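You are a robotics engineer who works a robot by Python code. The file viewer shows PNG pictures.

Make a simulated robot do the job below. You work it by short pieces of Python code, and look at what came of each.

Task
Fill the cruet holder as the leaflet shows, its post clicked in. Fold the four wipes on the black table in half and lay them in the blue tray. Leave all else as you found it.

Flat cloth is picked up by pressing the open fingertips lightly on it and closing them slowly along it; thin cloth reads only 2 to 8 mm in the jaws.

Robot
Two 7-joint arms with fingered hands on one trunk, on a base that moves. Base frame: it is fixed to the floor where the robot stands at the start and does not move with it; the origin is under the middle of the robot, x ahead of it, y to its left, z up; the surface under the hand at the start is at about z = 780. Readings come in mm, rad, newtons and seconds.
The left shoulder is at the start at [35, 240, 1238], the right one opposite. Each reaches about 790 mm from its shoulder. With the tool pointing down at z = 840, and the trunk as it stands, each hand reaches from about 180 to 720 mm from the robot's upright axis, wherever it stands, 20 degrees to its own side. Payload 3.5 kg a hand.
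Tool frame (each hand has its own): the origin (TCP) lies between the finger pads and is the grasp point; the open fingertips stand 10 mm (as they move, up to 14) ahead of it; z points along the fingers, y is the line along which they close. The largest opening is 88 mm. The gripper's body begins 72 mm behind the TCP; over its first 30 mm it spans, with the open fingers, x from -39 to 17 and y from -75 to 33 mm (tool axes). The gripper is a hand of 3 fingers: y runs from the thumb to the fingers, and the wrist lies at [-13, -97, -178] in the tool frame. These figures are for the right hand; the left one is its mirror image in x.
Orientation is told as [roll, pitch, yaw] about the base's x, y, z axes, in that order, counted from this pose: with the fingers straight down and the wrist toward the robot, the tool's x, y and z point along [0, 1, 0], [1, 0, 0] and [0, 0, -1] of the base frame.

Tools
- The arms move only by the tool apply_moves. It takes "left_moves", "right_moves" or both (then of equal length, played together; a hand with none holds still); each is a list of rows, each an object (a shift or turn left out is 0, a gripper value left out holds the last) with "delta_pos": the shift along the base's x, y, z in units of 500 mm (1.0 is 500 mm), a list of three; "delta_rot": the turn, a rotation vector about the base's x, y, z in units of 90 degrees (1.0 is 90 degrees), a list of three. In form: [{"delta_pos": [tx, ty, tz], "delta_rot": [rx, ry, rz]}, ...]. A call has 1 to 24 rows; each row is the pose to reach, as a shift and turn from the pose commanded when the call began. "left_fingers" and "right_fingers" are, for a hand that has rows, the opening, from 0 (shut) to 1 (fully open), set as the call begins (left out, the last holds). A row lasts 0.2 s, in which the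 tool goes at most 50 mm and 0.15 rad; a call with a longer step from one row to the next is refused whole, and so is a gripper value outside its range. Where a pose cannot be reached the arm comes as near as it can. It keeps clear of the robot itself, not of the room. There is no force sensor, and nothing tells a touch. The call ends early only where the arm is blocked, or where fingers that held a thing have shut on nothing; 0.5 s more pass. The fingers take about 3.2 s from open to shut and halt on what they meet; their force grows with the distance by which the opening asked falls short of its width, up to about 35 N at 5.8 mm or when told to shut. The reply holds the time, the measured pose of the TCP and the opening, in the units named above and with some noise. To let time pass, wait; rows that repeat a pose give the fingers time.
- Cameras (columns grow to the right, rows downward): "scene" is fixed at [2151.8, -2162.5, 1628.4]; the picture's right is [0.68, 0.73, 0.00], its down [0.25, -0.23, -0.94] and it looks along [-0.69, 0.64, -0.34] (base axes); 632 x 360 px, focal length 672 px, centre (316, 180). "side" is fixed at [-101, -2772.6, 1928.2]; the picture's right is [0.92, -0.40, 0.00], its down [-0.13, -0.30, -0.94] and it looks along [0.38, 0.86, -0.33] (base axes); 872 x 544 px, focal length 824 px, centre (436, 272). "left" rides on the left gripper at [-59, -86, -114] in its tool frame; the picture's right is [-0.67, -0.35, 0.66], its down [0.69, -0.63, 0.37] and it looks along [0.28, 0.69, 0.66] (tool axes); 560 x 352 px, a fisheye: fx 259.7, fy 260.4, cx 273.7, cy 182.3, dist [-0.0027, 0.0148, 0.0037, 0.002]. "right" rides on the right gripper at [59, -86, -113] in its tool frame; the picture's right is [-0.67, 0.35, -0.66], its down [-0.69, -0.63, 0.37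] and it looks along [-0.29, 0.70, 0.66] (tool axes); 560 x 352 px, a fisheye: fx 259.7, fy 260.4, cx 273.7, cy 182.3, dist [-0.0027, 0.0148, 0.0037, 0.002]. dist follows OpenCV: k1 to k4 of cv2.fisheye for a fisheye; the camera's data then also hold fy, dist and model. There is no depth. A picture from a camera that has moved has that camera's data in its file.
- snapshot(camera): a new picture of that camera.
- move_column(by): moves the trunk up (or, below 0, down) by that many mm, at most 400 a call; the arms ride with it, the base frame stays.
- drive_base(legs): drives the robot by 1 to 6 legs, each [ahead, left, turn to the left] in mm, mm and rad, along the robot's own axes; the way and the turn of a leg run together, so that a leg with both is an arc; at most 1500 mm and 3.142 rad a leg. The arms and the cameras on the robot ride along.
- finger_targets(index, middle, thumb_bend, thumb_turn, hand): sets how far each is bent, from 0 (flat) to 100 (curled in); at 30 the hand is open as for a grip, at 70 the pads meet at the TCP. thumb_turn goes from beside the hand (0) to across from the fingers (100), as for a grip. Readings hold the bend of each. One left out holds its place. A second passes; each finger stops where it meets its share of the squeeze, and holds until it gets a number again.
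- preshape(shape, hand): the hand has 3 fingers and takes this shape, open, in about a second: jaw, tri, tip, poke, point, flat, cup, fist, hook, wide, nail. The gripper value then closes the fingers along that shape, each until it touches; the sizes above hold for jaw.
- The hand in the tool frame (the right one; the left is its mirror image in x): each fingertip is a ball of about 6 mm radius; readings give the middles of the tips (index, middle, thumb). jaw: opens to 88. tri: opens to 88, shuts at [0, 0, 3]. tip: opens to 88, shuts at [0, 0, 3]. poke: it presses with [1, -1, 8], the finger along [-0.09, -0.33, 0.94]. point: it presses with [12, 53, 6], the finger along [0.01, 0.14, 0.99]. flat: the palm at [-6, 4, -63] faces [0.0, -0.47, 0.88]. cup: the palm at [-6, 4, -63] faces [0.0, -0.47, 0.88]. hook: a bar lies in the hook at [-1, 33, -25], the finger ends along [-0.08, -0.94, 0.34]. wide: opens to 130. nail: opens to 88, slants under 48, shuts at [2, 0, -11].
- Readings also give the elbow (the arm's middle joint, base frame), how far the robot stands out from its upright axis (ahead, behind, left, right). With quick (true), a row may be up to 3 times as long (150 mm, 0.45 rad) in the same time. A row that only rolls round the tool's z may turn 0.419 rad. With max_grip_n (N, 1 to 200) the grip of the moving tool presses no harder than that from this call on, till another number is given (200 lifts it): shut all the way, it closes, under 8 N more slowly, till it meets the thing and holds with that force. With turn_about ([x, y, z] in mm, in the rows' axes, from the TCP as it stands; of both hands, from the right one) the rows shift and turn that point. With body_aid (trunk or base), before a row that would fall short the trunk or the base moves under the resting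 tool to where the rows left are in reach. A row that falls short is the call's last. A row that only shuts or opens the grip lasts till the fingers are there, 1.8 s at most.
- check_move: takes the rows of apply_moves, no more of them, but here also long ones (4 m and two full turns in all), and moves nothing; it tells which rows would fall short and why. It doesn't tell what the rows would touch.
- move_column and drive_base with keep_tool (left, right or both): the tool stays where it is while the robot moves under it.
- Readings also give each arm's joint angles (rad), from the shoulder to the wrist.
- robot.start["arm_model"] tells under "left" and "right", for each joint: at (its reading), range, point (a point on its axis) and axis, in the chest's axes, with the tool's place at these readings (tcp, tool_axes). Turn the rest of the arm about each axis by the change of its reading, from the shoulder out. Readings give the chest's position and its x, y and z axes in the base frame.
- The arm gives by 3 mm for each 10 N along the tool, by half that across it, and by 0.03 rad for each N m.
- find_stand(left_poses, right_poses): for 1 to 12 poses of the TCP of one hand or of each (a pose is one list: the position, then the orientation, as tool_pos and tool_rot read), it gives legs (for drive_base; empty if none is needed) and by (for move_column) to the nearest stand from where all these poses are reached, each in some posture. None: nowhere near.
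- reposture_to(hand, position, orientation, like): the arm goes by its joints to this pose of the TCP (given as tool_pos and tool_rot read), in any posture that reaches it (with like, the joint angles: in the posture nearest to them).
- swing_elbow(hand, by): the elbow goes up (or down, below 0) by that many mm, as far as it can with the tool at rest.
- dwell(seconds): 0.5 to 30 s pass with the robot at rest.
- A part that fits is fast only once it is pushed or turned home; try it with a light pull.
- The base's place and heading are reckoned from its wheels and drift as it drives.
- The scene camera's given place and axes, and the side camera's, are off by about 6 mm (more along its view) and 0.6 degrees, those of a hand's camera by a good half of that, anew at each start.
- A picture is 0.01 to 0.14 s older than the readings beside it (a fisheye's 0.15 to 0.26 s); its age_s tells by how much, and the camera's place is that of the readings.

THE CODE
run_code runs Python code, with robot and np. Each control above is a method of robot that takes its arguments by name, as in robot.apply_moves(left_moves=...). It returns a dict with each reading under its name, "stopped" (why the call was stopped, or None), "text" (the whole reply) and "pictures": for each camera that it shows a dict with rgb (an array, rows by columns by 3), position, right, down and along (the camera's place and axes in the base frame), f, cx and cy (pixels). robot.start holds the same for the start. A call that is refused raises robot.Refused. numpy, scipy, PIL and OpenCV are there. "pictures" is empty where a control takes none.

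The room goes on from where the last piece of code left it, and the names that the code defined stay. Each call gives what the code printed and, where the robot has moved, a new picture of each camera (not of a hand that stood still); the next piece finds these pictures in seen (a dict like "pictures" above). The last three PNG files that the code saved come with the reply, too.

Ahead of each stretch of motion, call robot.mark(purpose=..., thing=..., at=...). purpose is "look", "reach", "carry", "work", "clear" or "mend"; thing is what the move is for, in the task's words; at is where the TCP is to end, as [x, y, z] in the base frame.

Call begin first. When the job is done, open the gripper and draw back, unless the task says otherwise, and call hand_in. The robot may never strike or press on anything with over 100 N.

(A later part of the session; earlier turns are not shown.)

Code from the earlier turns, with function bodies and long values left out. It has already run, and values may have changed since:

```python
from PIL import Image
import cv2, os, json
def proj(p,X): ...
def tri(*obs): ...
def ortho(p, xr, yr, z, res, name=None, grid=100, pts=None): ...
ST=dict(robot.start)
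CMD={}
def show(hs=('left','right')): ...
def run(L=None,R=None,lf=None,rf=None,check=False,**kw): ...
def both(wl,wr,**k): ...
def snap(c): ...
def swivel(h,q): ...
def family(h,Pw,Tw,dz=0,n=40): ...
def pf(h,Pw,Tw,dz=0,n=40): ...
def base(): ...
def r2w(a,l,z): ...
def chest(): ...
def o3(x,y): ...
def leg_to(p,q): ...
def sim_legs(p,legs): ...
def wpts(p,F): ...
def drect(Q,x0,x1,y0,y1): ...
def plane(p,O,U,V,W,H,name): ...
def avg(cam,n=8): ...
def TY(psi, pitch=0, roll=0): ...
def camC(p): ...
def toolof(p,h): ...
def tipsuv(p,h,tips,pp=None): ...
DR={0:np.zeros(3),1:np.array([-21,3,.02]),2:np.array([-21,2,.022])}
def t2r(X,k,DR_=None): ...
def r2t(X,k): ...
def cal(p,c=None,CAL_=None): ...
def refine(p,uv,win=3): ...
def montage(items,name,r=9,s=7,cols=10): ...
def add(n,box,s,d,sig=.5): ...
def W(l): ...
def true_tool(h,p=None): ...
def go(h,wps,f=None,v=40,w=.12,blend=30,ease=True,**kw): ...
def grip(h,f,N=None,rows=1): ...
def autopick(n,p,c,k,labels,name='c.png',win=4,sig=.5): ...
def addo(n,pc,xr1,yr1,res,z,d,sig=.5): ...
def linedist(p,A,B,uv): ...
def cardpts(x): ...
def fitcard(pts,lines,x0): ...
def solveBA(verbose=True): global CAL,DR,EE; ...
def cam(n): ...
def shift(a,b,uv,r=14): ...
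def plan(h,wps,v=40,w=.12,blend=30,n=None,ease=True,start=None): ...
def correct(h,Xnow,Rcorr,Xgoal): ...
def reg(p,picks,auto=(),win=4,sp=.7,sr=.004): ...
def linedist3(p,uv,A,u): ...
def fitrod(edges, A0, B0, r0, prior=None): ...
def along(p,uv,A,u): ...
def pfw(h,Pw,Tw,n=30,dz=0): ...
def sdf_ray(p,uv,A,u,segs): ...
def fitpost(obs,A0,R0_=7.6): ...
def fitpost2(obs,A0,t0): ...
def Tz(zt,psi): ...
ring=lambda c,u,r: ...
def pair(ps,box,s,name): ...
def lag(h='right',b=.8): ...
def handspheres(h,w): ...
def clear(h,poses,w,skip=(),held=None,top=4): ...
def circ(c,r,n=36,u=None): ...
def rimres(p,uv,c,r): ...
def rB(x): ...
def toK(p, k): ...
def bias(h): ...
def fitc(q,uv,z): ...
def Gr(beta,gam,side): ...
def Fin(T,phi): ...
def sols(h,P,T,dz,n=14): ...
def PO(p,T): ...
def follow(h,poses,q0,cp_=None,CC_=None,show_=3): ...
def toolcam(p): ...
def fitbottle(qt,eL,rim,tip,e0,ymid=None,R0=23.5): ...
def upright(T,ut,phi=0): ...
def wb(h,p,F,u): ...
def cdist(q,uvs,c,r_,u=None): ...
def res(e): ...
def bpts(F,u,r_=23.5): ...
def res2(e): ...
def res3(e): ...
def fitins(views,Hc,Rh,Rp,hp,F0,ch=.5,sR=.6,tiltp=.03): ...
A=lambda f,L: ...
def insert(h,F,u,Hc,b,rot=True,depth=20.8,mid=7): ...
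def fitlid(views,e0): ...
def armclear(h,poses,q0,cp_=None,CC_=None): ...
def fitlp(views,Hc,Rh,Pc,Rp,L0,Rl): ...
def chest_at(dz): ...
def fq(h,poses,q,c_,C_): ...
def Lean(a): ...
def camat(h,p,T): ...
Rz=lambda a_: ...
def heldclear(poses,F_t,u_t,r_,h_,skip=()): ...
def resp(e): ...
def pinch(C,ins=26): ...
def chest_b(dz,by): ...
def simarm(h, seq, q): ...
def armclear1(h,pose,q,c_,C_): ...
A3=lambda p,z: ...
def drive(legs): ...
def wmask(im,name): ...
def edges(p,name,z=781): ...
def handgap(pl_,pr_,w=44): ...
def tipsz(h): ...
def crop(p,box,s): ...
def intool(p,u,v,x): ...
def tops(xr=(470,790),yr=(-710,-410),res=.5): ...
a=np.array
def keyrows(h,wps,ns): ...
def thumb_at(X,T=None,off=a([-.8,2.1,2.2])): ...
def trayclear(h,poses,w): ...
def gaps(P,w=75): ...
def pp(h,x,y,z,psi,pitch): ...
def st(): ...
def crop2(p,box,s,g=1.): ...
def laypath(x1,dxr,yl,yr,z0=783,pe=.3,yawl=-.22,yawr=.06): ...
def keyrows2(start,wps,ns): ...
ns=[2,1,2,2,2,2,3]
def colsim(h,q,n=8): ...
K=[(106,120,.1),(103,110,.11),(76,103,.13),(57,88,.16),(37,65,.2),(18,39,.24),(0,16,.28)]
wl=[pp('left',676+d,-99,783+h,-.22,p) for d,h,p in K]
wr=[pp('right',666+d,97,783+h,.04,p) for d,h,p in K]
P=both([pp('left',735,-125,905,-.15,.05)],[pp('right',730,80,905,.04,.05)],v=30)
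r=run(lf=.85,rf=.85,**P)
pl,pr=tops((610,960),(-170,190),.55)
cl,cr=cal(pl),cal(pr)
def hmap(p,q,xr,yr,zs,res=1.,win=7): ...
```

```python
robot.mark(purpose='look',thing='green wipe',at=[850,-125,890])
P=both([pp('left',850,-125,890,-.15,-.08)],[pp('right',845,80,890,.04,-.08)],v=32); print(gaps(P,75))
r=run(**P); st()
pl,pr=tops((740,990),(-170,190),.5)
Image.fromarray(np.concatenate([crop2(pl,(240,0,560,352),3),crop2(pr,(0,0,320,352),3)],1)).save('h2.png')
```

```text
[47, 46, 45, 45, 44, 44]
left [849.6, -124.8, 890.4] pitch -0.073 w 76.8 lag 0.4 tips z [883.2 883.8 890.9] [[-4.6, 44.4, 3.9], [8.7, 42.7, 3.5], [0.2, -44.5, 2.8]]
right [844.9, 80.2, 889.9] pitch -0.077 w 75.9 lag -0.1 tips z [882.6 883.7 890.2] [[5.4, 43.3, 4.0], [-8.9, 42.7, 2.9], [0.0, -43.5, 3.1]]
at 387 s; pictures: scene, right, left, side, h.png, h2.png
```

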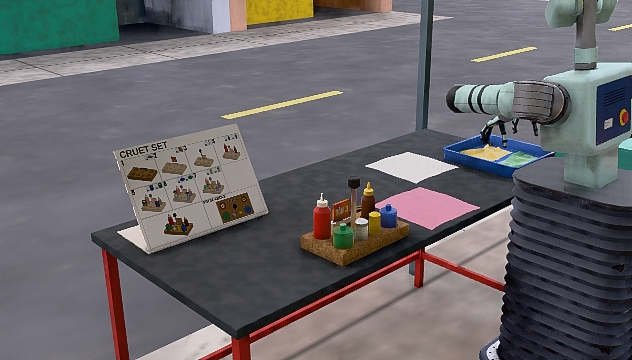

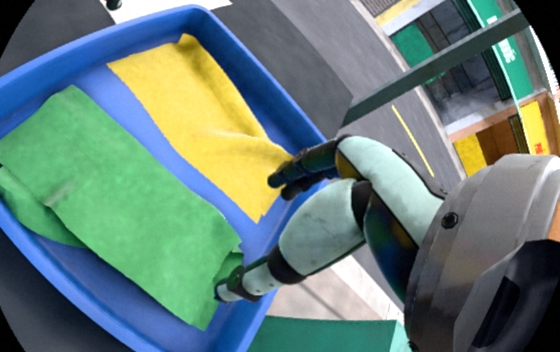

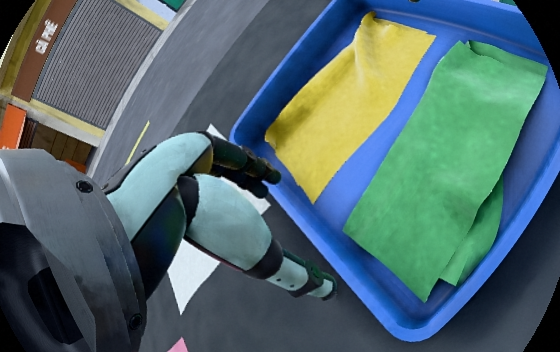

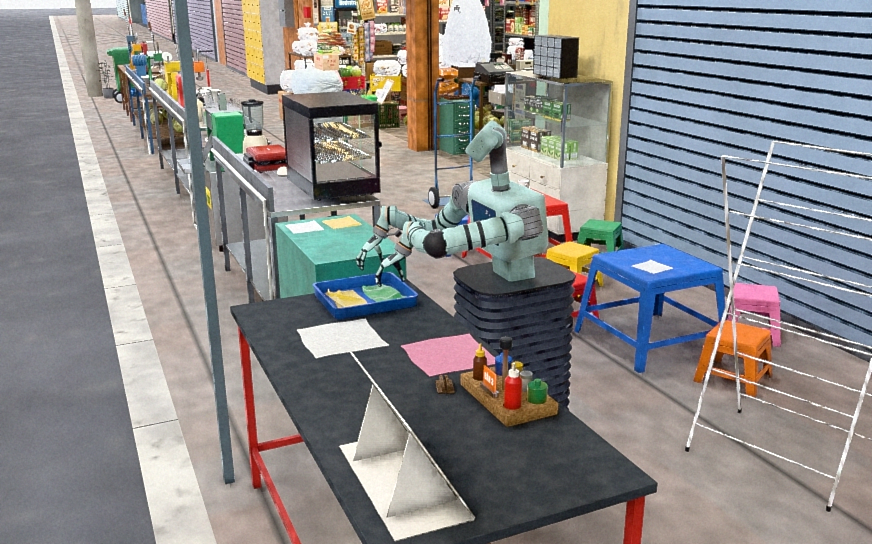

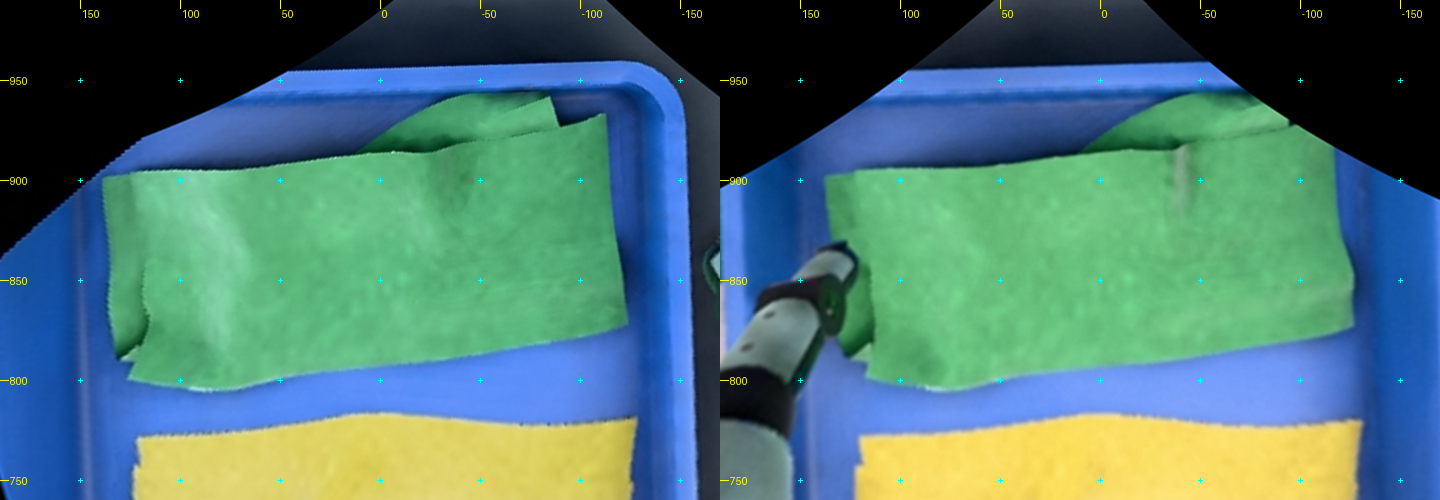

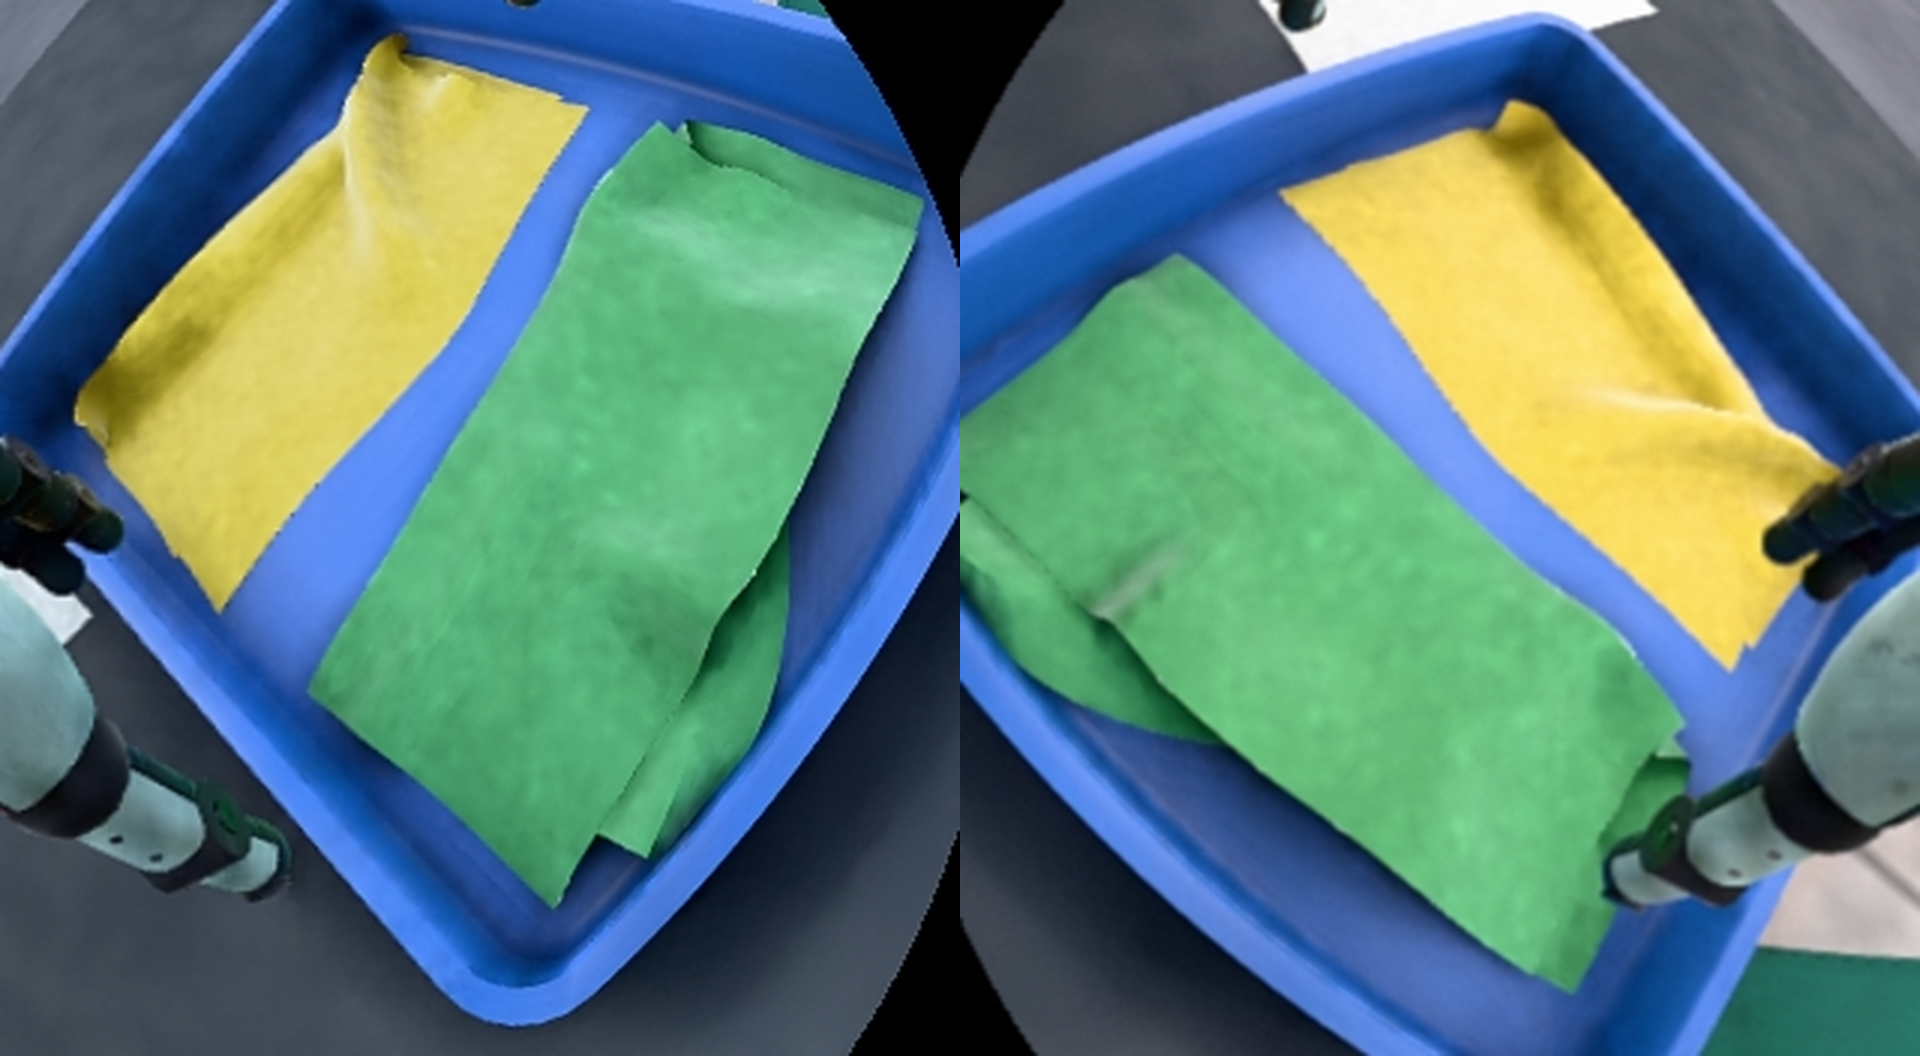

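```python
OL=a([.9,.5,-1.2]); OR=a([-.3,.8,1.2])
wl=[pp('left',880,-560,885,-.12,-.03),pp('left',896,-660,850,-.07,.01),pp('left',896,-660,803,-.07,.01)]
wr=[pp('right',876,-355,885,.04,-.03),pp('right',894,-459,852,.02,.012),pp('right',894,-459,803,.02,.012)]
P=both(wl,wr,v=38,blend=50); print(gaps(P,75))
cp,CC=chest(); follow('left',P['L'],a(ST['left_joint angles']),show_=4); follow('right',P['R'],a(ST['right_joint angles']),show_=4)
armclear('left',P['L'],a(ST['left_joint angles'])); armclear('right',P['R'],a(ST['right_joint angles'])); clear('left',P['L'],75)
r=run(check=True,**P)
```

```text
[42, 44, 42, 41, 43, 41, 41, 41, 41, 38, 40, 38, 37, 35, 32, 32, 32, 32]
0 [ 1.55  0.19 -1.44  1.67  1.38 -1.82  2.28] 0.0 0.0 dq 0.08 sw 94 [ 905. -451. 1116.]
4 [ 1.44  0.65 -1.49  2.15  1.28 -1.81  2.32] 0.0 0.0 dq 0.12 sw 96 [ 914. -594. 1124.]
8 [ 1.28  1.17 -1.48  2.41  1.05 -1.52  2.05] 0.0 0.0 dq 0.14 sw 100 [1000. -729. 1148.]
12 [ 1.1   1.67 -1.5   2.4   0.78 -0.94  1.65] 0.0 0.0 dq 0.15 sw 112 [1125. -793. 1204.]
16 [ 0.85  1.7  -1.54  2.17  0.29 -0.61  1.78] 0.0 0.0 dq 0.07 sw 123 [1148. -800. 1191.]
17 [ 0.84  1.69 -1.54  2.16  0.28 -0.61  1.79] 0.0 0.0 dq 0.01 sw 123 [1147. -800. 1188.]
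0 [ 0.12  0.84  0.08  2.26  1.32 -1.87  1.04] 0.0 0.0 dq 0.08 sw 48 [1160.  198.  958.]
4 [ 0.4   0.65 -0.39  2.38  1.2  -2.23  1.57] 0.0 0.0 dq 0.12 sw 44 [1084.  135.  928.]
8 [ 0.61  0.26 -0.73  2.21  1.11 -2.57  1.95] 0.0 0.0 dq 0.1 sw 35 [1033.    9.  905.]
12 [ 0.81 -0.06 -0.95  1.81  0.93 -2.49  2.1 ] 0.0 0.0 dq 0.12 sw 37 [1009. -102.  931.]
16 [ 0.96 -0.2  -1.2   1.38  0.74 -2.08  2.15] 0.0 0.0 dq 0.07 sw 50 [1003. -154.  960.]
17 [ 0.96 -0.2  -1.2   1.37  0.74 -2.06  2.15] 0.0 0.0 dq 0.01 sw 50 [1003. -154.  959.]
left arm [('blid', (115, 17, 15)), ('bpot', (116, 17, 15)), ('browncap', (124, 17, 15)), ('brown', (137, 17, 15))] elbow [1147. -800. 1188.] [ 0.84  1.69 -1.54  2.16  0.28 -0.61  1.79]
right arm [('table', (66, 8, 7)), ('bpot', (317, 17, 15)), ('blid', (327, 17, 15)), ('browncap', (330, 17, 15))] elbow [1003. -154.  959.] [ 0.96 -0.2  -1.2   1.37  0.74 -2.06  2.15]
Traceback (most recent call last):
  File "code243", line 6, in <module>
    armclear('left',P['L'],a(ST['left_joint angles'])); armclear('right',P['R'],a(ST['right_joint angles'])); clear('left',P['L'],75)
                                                                                                              ~~~~~^^^^^^^^^^^^^^^^^^
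  File "code75", line 20, in clear
    O=W('leaf_tl');U=W('leaf_tr')-O;V=W('leaf_bl')-O
  File "code28", line 55, in W
    def W(l): return t2r(LM[l],K)
                     ~~~^^^^^^^^^
  File "code26", line 9, in t2r
    d=(DR_ or DR)[k]; c,s=np.cos(d[2]),np.sin(d[2]); return (np.array(X)-PIV)@np.array([[c,s,0],[-s,c,0],[0,0,1]])+PIV+[d[0],d[1],0]
      ~~~~~~~~~~~^^^
TypeError: unhashable type: 'list'
at 387 s; pictures: none, as the robot has not moved
```

```python
print(list(DR)[-3:] if isinstance(DR,dict) else len(DR)); K=list(DR)[-1] if isinstance(DR,dict) else len(DR)-1
clear('left',P['L'],75)
r=run(check=True,**P)
if 'every row is in reach' in r['text']:
    robot.mark(purpose='reach',thing='pink wipe',at=[896,-660,790])
    r=run(**P); st(); show(['left','right'])
    pl,pr=tops((740,1060),(-710,-400),.55)
```

```text
[0, 1, 2]
left clearance [('bpot', (91, 17, 35)), ('brown', (96, 17, 31)), ('blid', (96, 17, 35)), ('browncap', (103, 17, 31))]
every row is in reach
left fingertips at the last pose, as now bent (base frame): [[852.0, -653.0, 799.0], [853.0, -667.0, 799.0], [940.0, -662.0, 799.0]]
right fingertips at the last pose, as now bent (base frame): [[851.0, -466.0, 800.0], [851.0, -452.0, 801.0], [938.0, -457.0, 800.0]]
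left [896.1, -659.8, 803.3] pitch 0.012 w 76.8 lag 0.3 tips z [800.  800.3 800. ] [[-4.6, 44.4, 3.9], [8.7, 42.7, 3.5], [0.2, -44.5, 2.8]]
right [893.8, -459.4, 803.4] pitch 0.011 w 75.9 lag 0.4 tips z [799.9 801.  799.8] [[5.4, 43.3, 4.0], [-8.9, 42.7, 2.9], [0.0, -43.5, 3.1]]
left pos [896.1, -659.8, 803.3] rot [-0.004, -0.012, 3.103] w 76.8 elb [1150.0, -800.0, 1191.0] q [0.848, 1.698, -1.534, 2.178, 0.288, -0.613, 1.787] | cmd [ 896.9 -659.5  801.8]
right pos [893.8, -459.4, 803.4] rot [-0.002, -0.011, -3.088] w 75.9 elb [949.0, -159.9, 1032.0] q [1.311, -0.117, -1.487, 1.386, 1.101, -1.937, 2.435] | cmd [ 893.7 -458.2  804.2]
t 391.8 base [1261.0, -264.2, -3.112] chest [1250.2, -266.9, 1161.4] stopped None
at 392 s; pictures: scene, right, left, side, h.png
```

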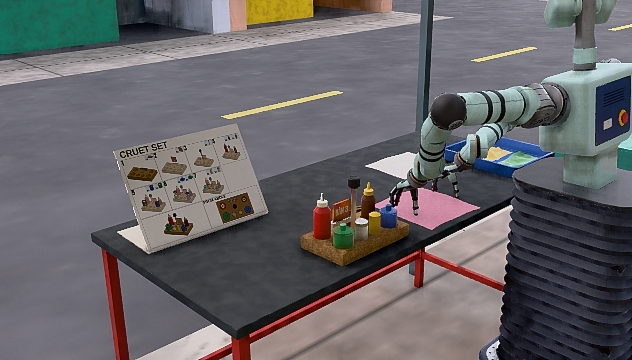

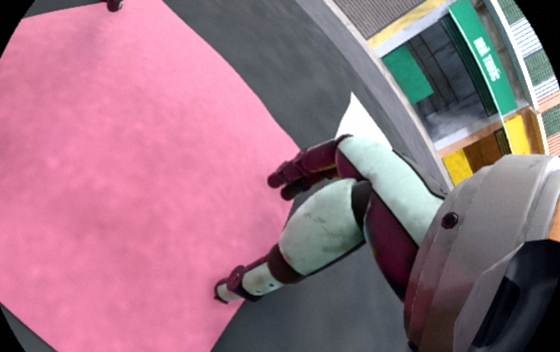

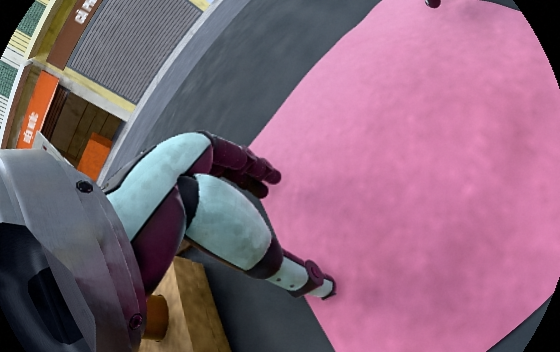

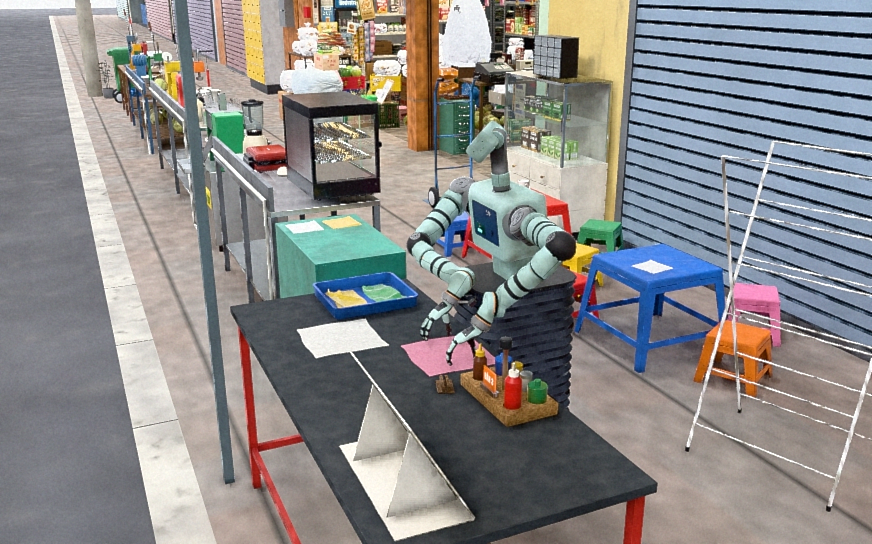

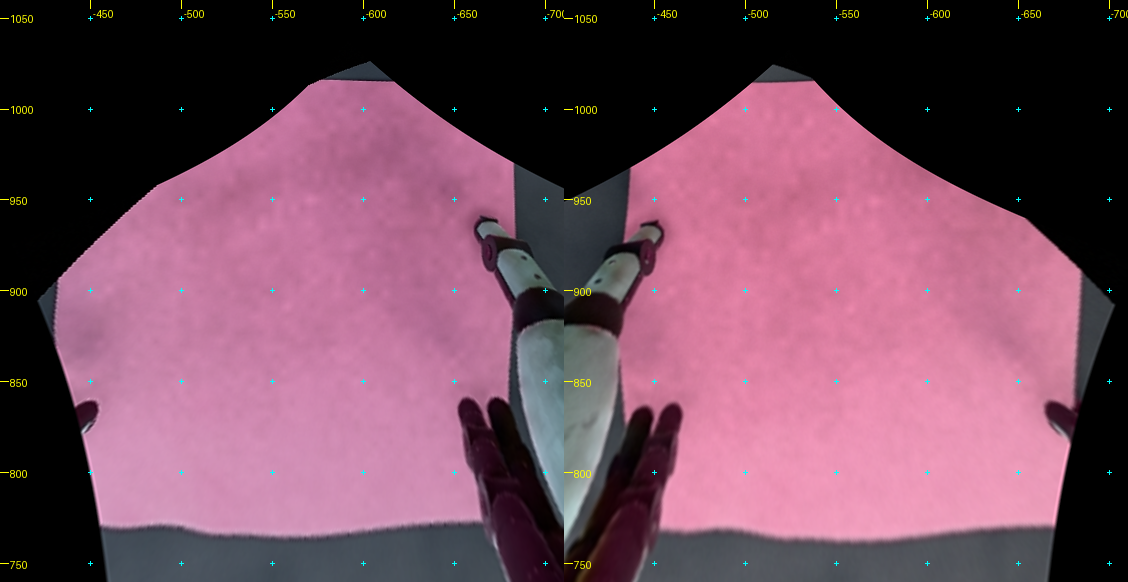

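```python
OL=a([.8,.3,-1.5]); OR=a([-.1,1.2,.8])
r=run(L=[pp('left',896.3,-659.5,z,-.07,.010) for z in(794,790,788.8)],R=[pp('right',894,-459,z,.02,.013) for z in(794,790,788.8)]); st()
```

```text
left [896.0, -659.6, 790.1] pitch 0.014 w 76.8 lag 1.3 tips z [786.8 786.4 786.7] [[-4.6, 44.4, 3.9], [10.0, 43.3, 4.3], [0.2, -44.5, 2.8]]
right [894.3, -458.3, 789.9] pitch 0.012 w 75.9 lag 1.1 tips z [786.4 787.3 786.3] [[5.4, 43.3, 4.0], [-8.7, 43.7, 3.1], [0.0, -43.5, 3.1]]
at 393 s; pictures: scene, right, left, side
```

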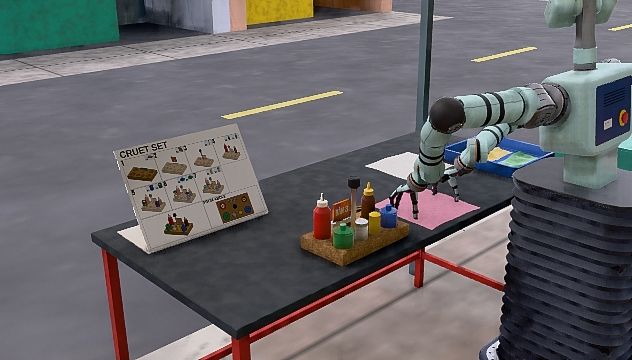

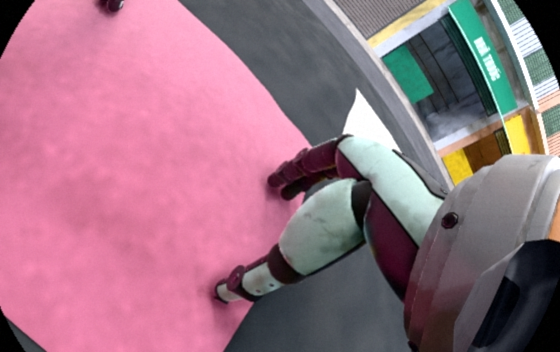

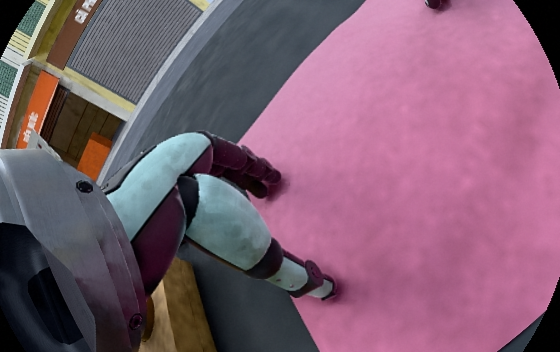

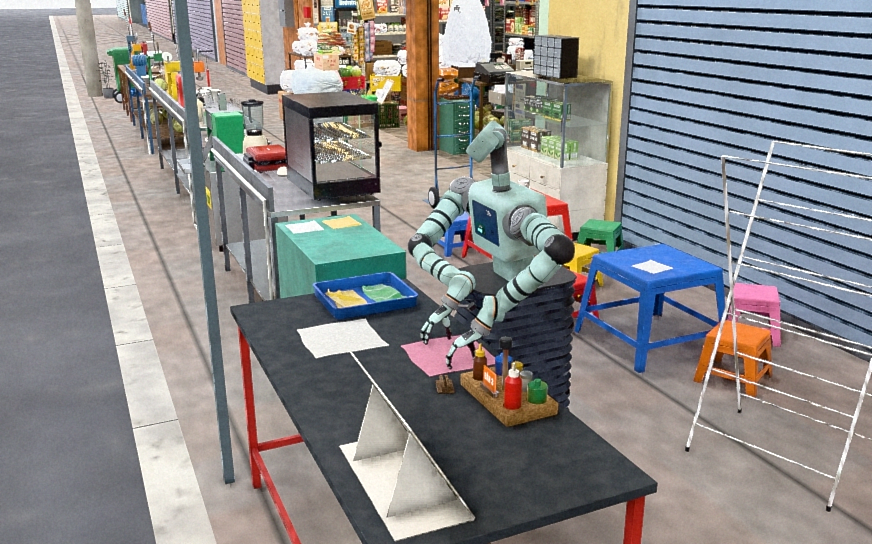

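```python
robot.mark(purpose='work',thing='pink wipe',at=[896,-660,789])
sl=[.009,.007,.005,.003]+[.002]*13; sr=[.013,.012,.011,.010]+[.010]*13
r=run(L=[pp('left',896.3,-659.5,788.8,-.07,p) for p in sl],R=[pp('right',894,-459,788.8,.02,p) for p in sr],lf=0.,rf=0.); st()
pl,pr=tops((740,1060),(-710,-400),.55)
Image.fromarray(np.concatenate([crop2(pl,(230,160,360,290),6),crop2(pr,(190,160,320,290),6)],1)).save('h2.png')
```

```text
left [896.1, -659.4, 788.3] pitch 0.007 w 7.4 lag -0.5 tips z [786.9 789.2 791.2] [[-4.8, 7.6, 1.4], [8.6, 5.1, -0.8], [-1.1, 6.5, -2.9]]
right [893.2, -458.5, 789.9] pitch 0.012 w 3.7 lag 1.1 tips z [786.4 787.  791.2] [[4.0, 9.3, 3.6], [-9.3, 1.4, 2.9], [5.5, -4.8, -1.4]]
at 397 s; pictures: scene, right, left, side, h.png, h2.png
```

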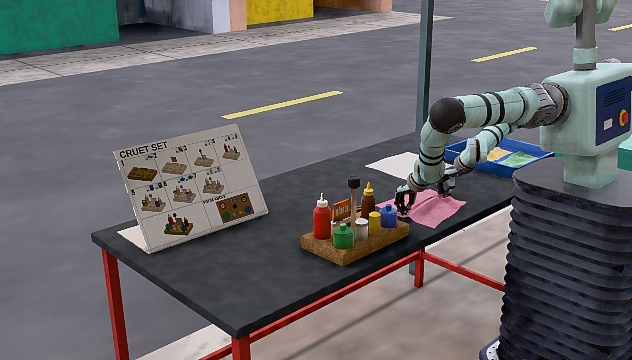

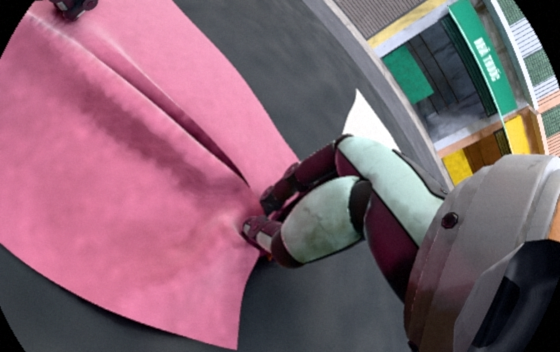

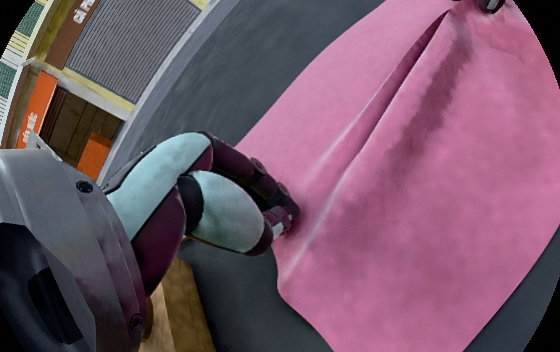

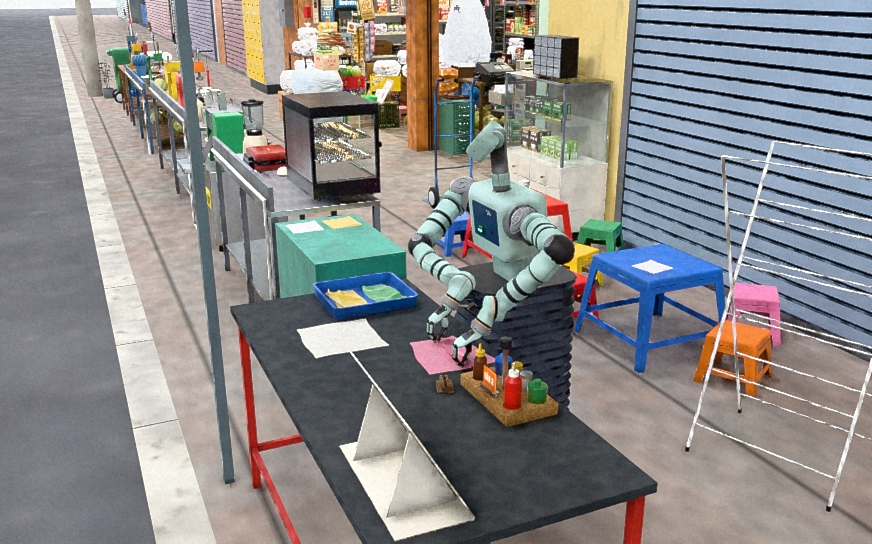

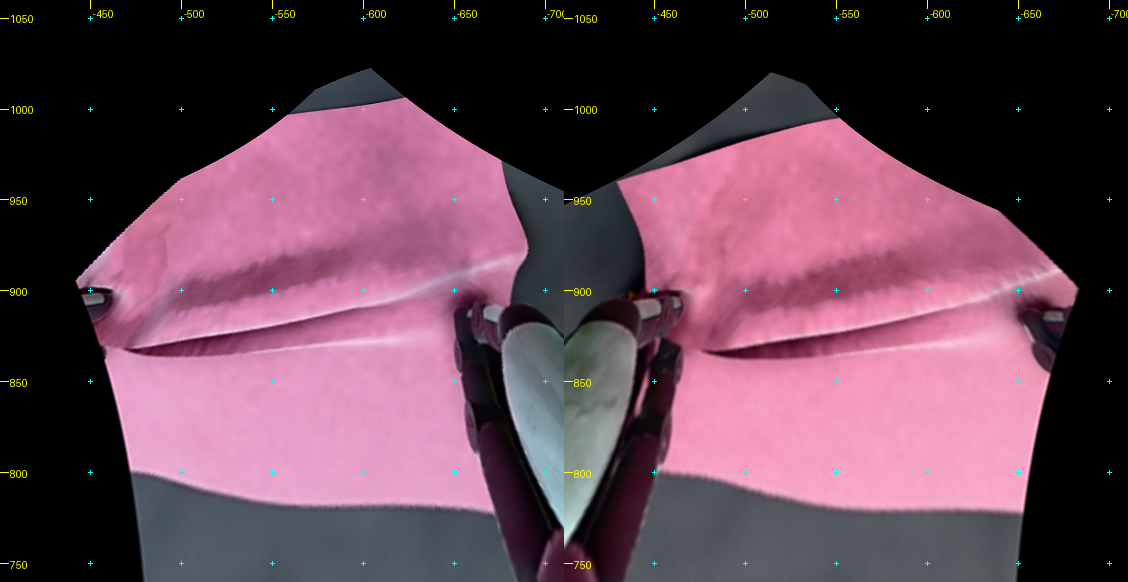

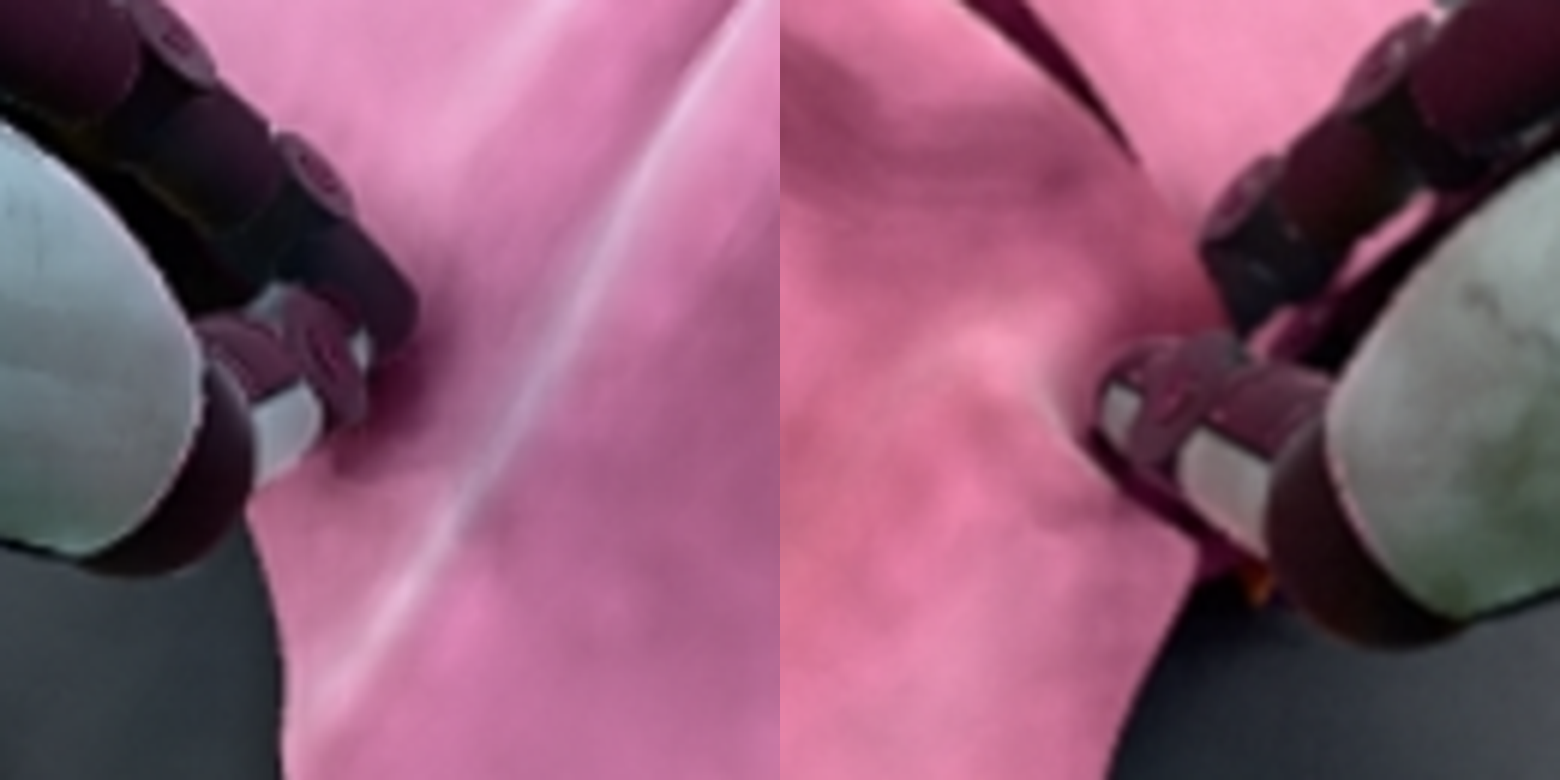

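```python
robot.mark(purpose='mend',thing='pink wipe',at=[853,-662,791])
Lr=keyrows('left',[pp('left',893,-659,812,-.07,.02),pp('left',883,-659,812,-.07,.05),pp('left',883,-659,812,-.07,.05),pp('left',883,-659,795,-.07,.05),pp('left',883,-659,790.2,-.07,.05)],[2,3,8,2,2])
print(gaps(dict(L=Lr,R=[CMD['right']]*len(Lr)),80))
r=run(L=Lr,lf=.9); st()
pl,pr=tops((740,1060),(-710,-400),.55)
```

```text
[32, 34, 34, 34, 34, 34, 34, 34, 34, 34, 34, 34, 34, 32, 32, 32, 32]
left [882.5, -659.1, 791.2] pitch 0.051 w 79.8 lag 1.0 tips z [789.3 790.2 786.8] [[-4.9, 46.3, 4.3], [9.7, 44.7, 3.3], [0.5, -45.9, 2.1]]
right [892.6, -459.0, 790.3] pitch 0.014 w 0.7 lag 1.5 tips z [786.8 787.  790.8] [[4.0, 9.3, 3.6], [-9.1, -0.9, 3.3], [6.3, -2.0, -0.6]]
at 401 s; pictures: scene, left, side, h.png
```

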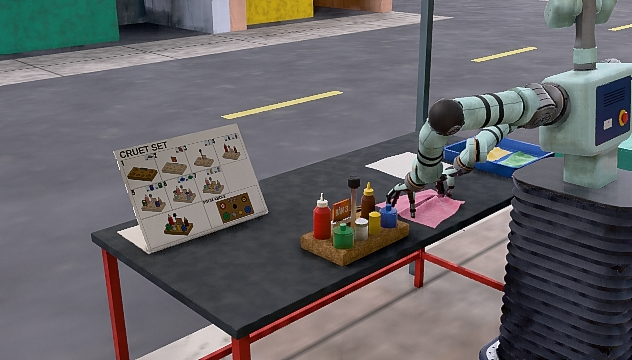

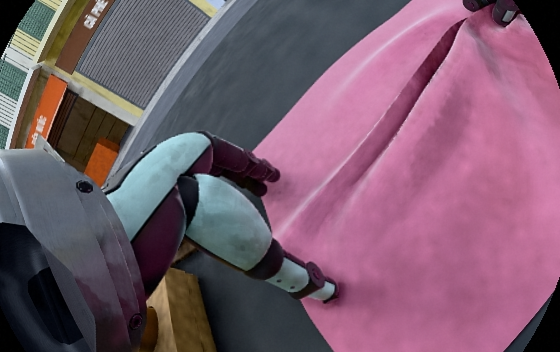

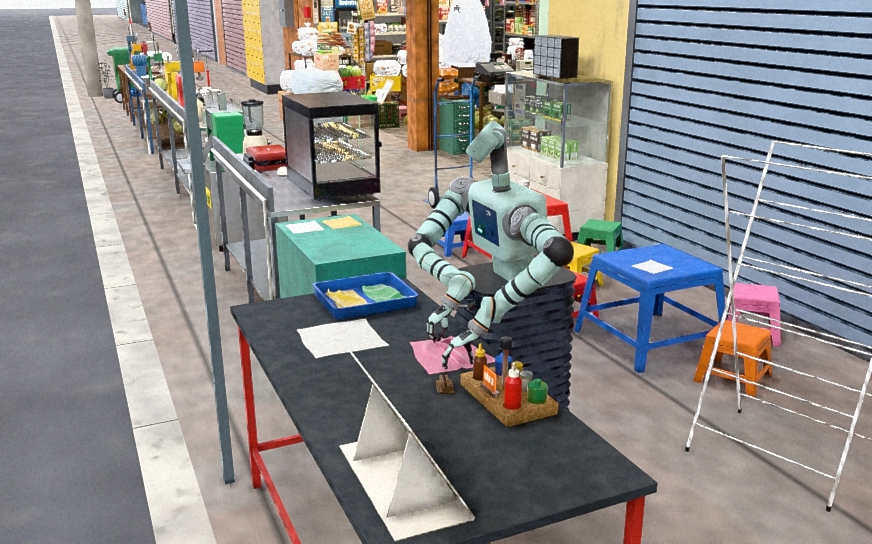

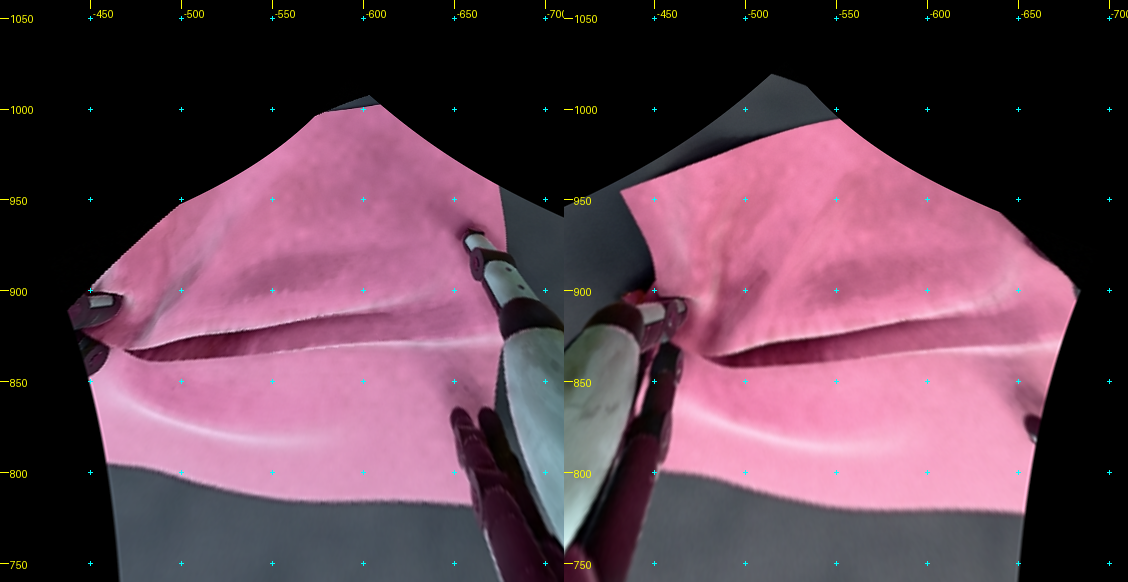

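```python
r=run(L=keyrows('left',[pp('left',857,-661.5,790.2,-.07,.05)],[5])); st()
pl,pr=tops((740,1060),(-710,-400),.55)
Image.fromarray(np.concatenate([crop2(pl,(220,120,400,320),4),crop2(pr,(0,0,200,200),4)],1)).save('h2.png')
```

```text
left [858.1, -661.2, 790.5] pitch 0.045 w 80.5 lag 0.3 tips z [788.3 789.2 786.6] [[-4.9, 46.3, 4.3], [9.7, 44.7, 3.3], [-0.5, -48.7, 1.7]]
right [892.9, -459.1, 790.3] pitch 0.014 w 0.5 lag 1.5 tips z [786.8 787.  790.8] [[4.0, 9.3, 3.6], [-9.1, -0.9, 3.3], [6.3, -2.0, -0.6]]
at 402 s; pictures: scene, left, side, h.png, h2.png
```

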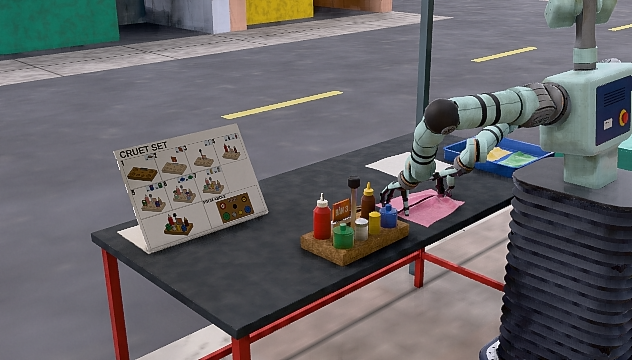

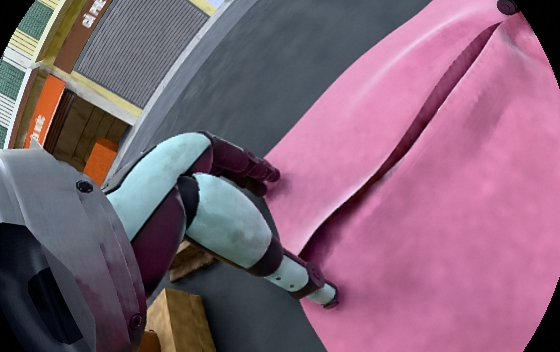

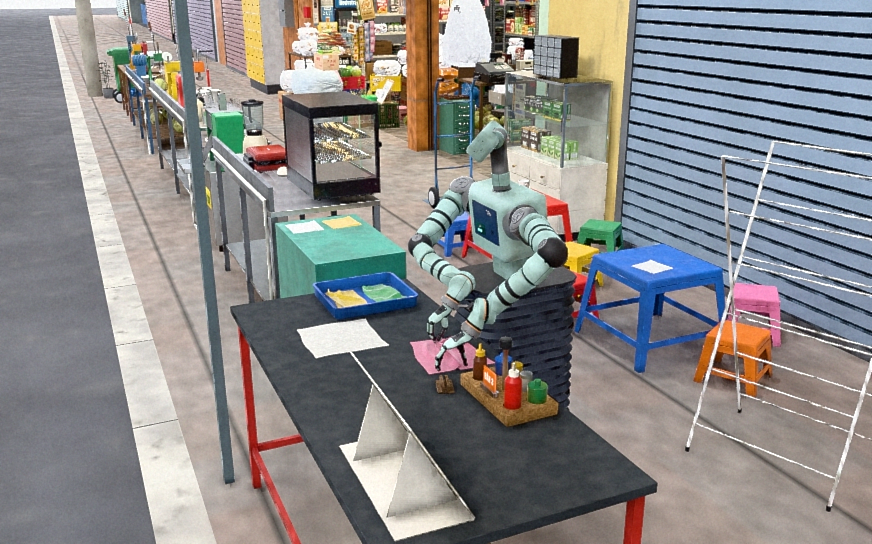

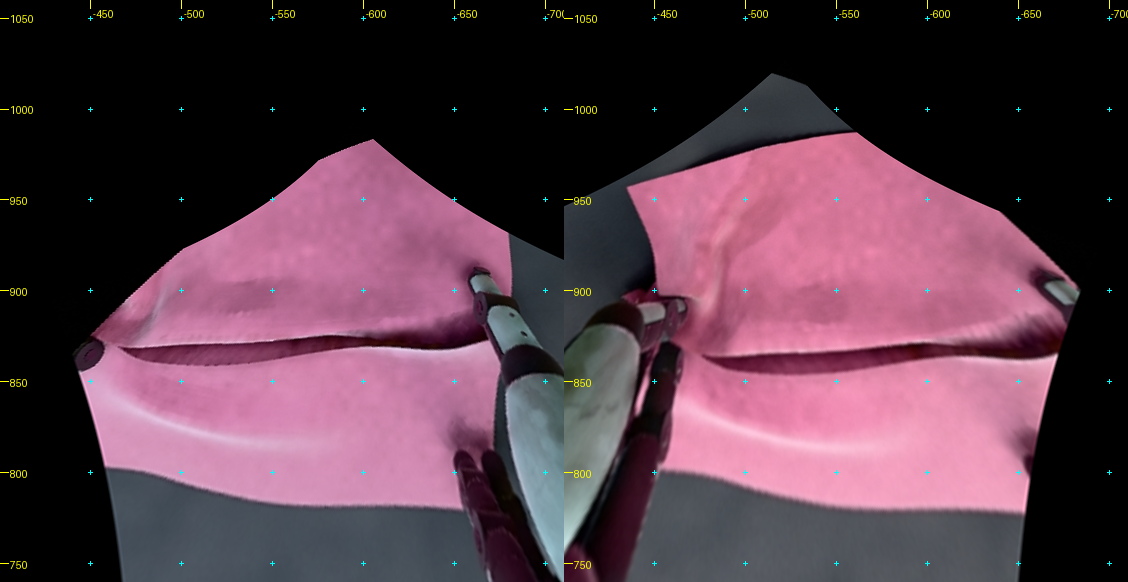

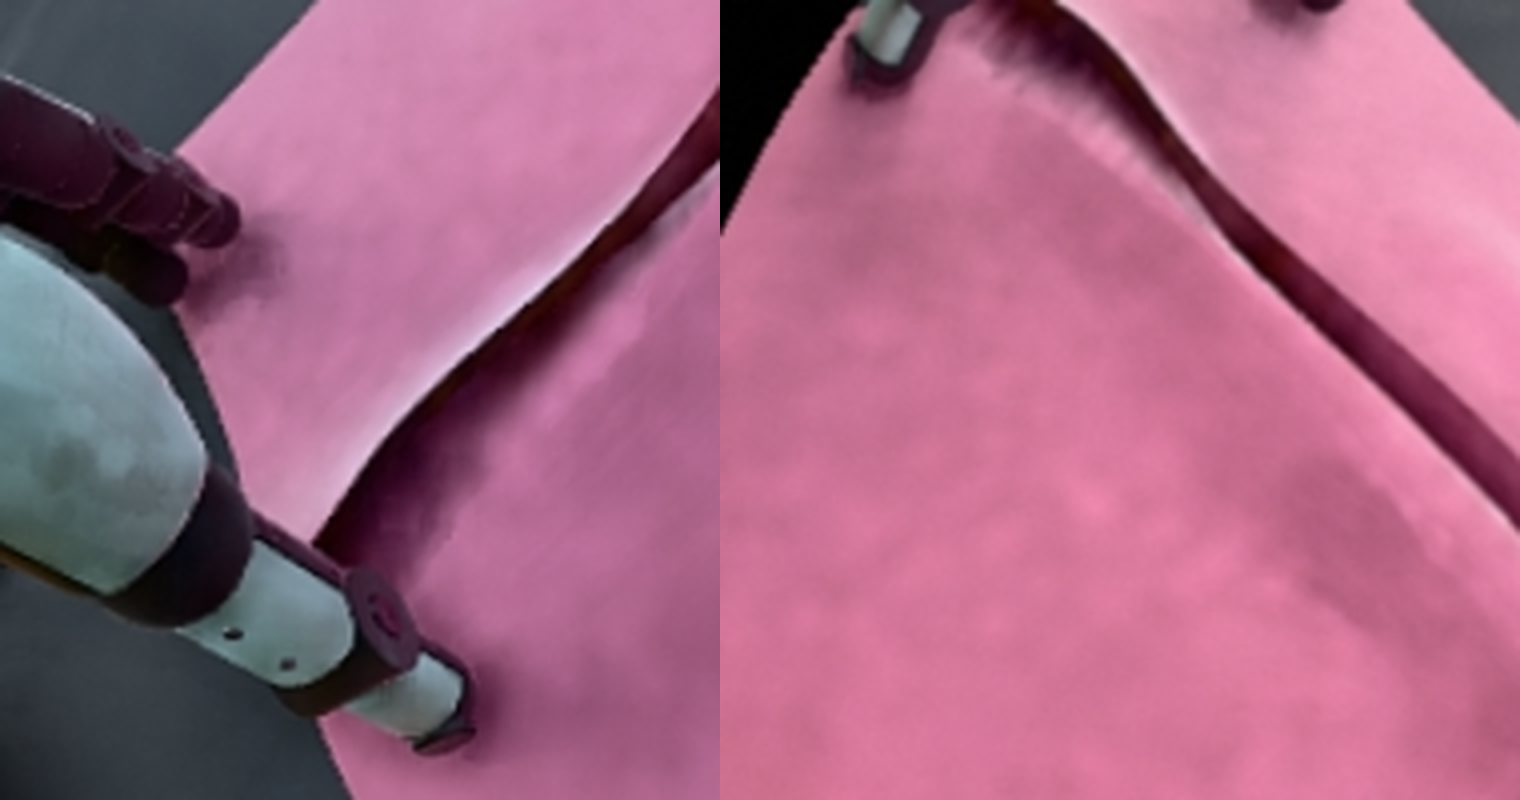

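```python
ps=avg('side',8); pc=avg('scene',8); cs,cc=cal(ps),cal(pc); cl,cr=cal(pl),cal(pr)
Image.fromarray(np.concatenate([crop2(ps,(400,320,490,390),8),crop2(pc,(375,175,465,245),8)],1)).save('h.png')
# crest profile from both hand cameras: brightest-to-dark edge along x at several y
for y in(-560,-600,-630,-645,-660):
    out=[]
    for h in(10,14,18,22,26,30):
        xs=np.arange(850,905,.5); row=[]
        for c in(cl,cr):
            uv=proj(c,np.stack([xs,np.full(len(xs),y),np.full(len(xs),781+h)],1)).astype(np.float32)
            v=cv2.remap(c['rgb'].astype(np.float32).mean(2),uv[None,:,0],uv[None,:,1],cv2.INTER_LINEAR)[0]
            row.append(xs[np.argmin(np.gradient(cv2.GaussianBlur(v[None],(0,0),1.5)[0]))])
        out.append((h,*row))
    print(y,[tuple(map(float,o)) for o in out])
```

```text
-560 [(10.0, 870.5, 867.5), (14.0, 873.5, 871.5), (18.0, 876.0, 876.0), (22.0, 879.0, 880.5), (26.0, 881.5, 884.5), (30.0, 884.0, 889.0)]
-600 [(10.0, 876.5, 873.5), (14.0, 879.0, 877.5), (18.0, 882.0, 881.5), (22.0, 884.5, 885.5), (26.0, 887.5, 889.0), (30.0, 890.0, 893.0)]
-630 [(10.0, 875.0, 872.5), (14.0, 878.0, 876.5), (18.0, 880.5, 880.0), (22.0, 883.5, 884.0), (26.0, 886.0, 888.0), (30.0, 889.0, 893.0)]
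-645 [(10.0, 875.5, 872.5), (14.0, 878.5, 876.5), (18.0, 881.5, 881.5), (22.0, 884.5, 903.5), (26.0, 887.5, 850.0), (30.0, 891.0, 850.0)]
-660 [(10.0, 879.0, 896.5), (14.0, 882.0, 900.0), (18.0, 899.5, 850.0), (22.0, 903.0, 850.0), (26.0, 881.5, 850.0), (30.0, 877.5, 850.0)]
at 402 s; pictures: h.png
```

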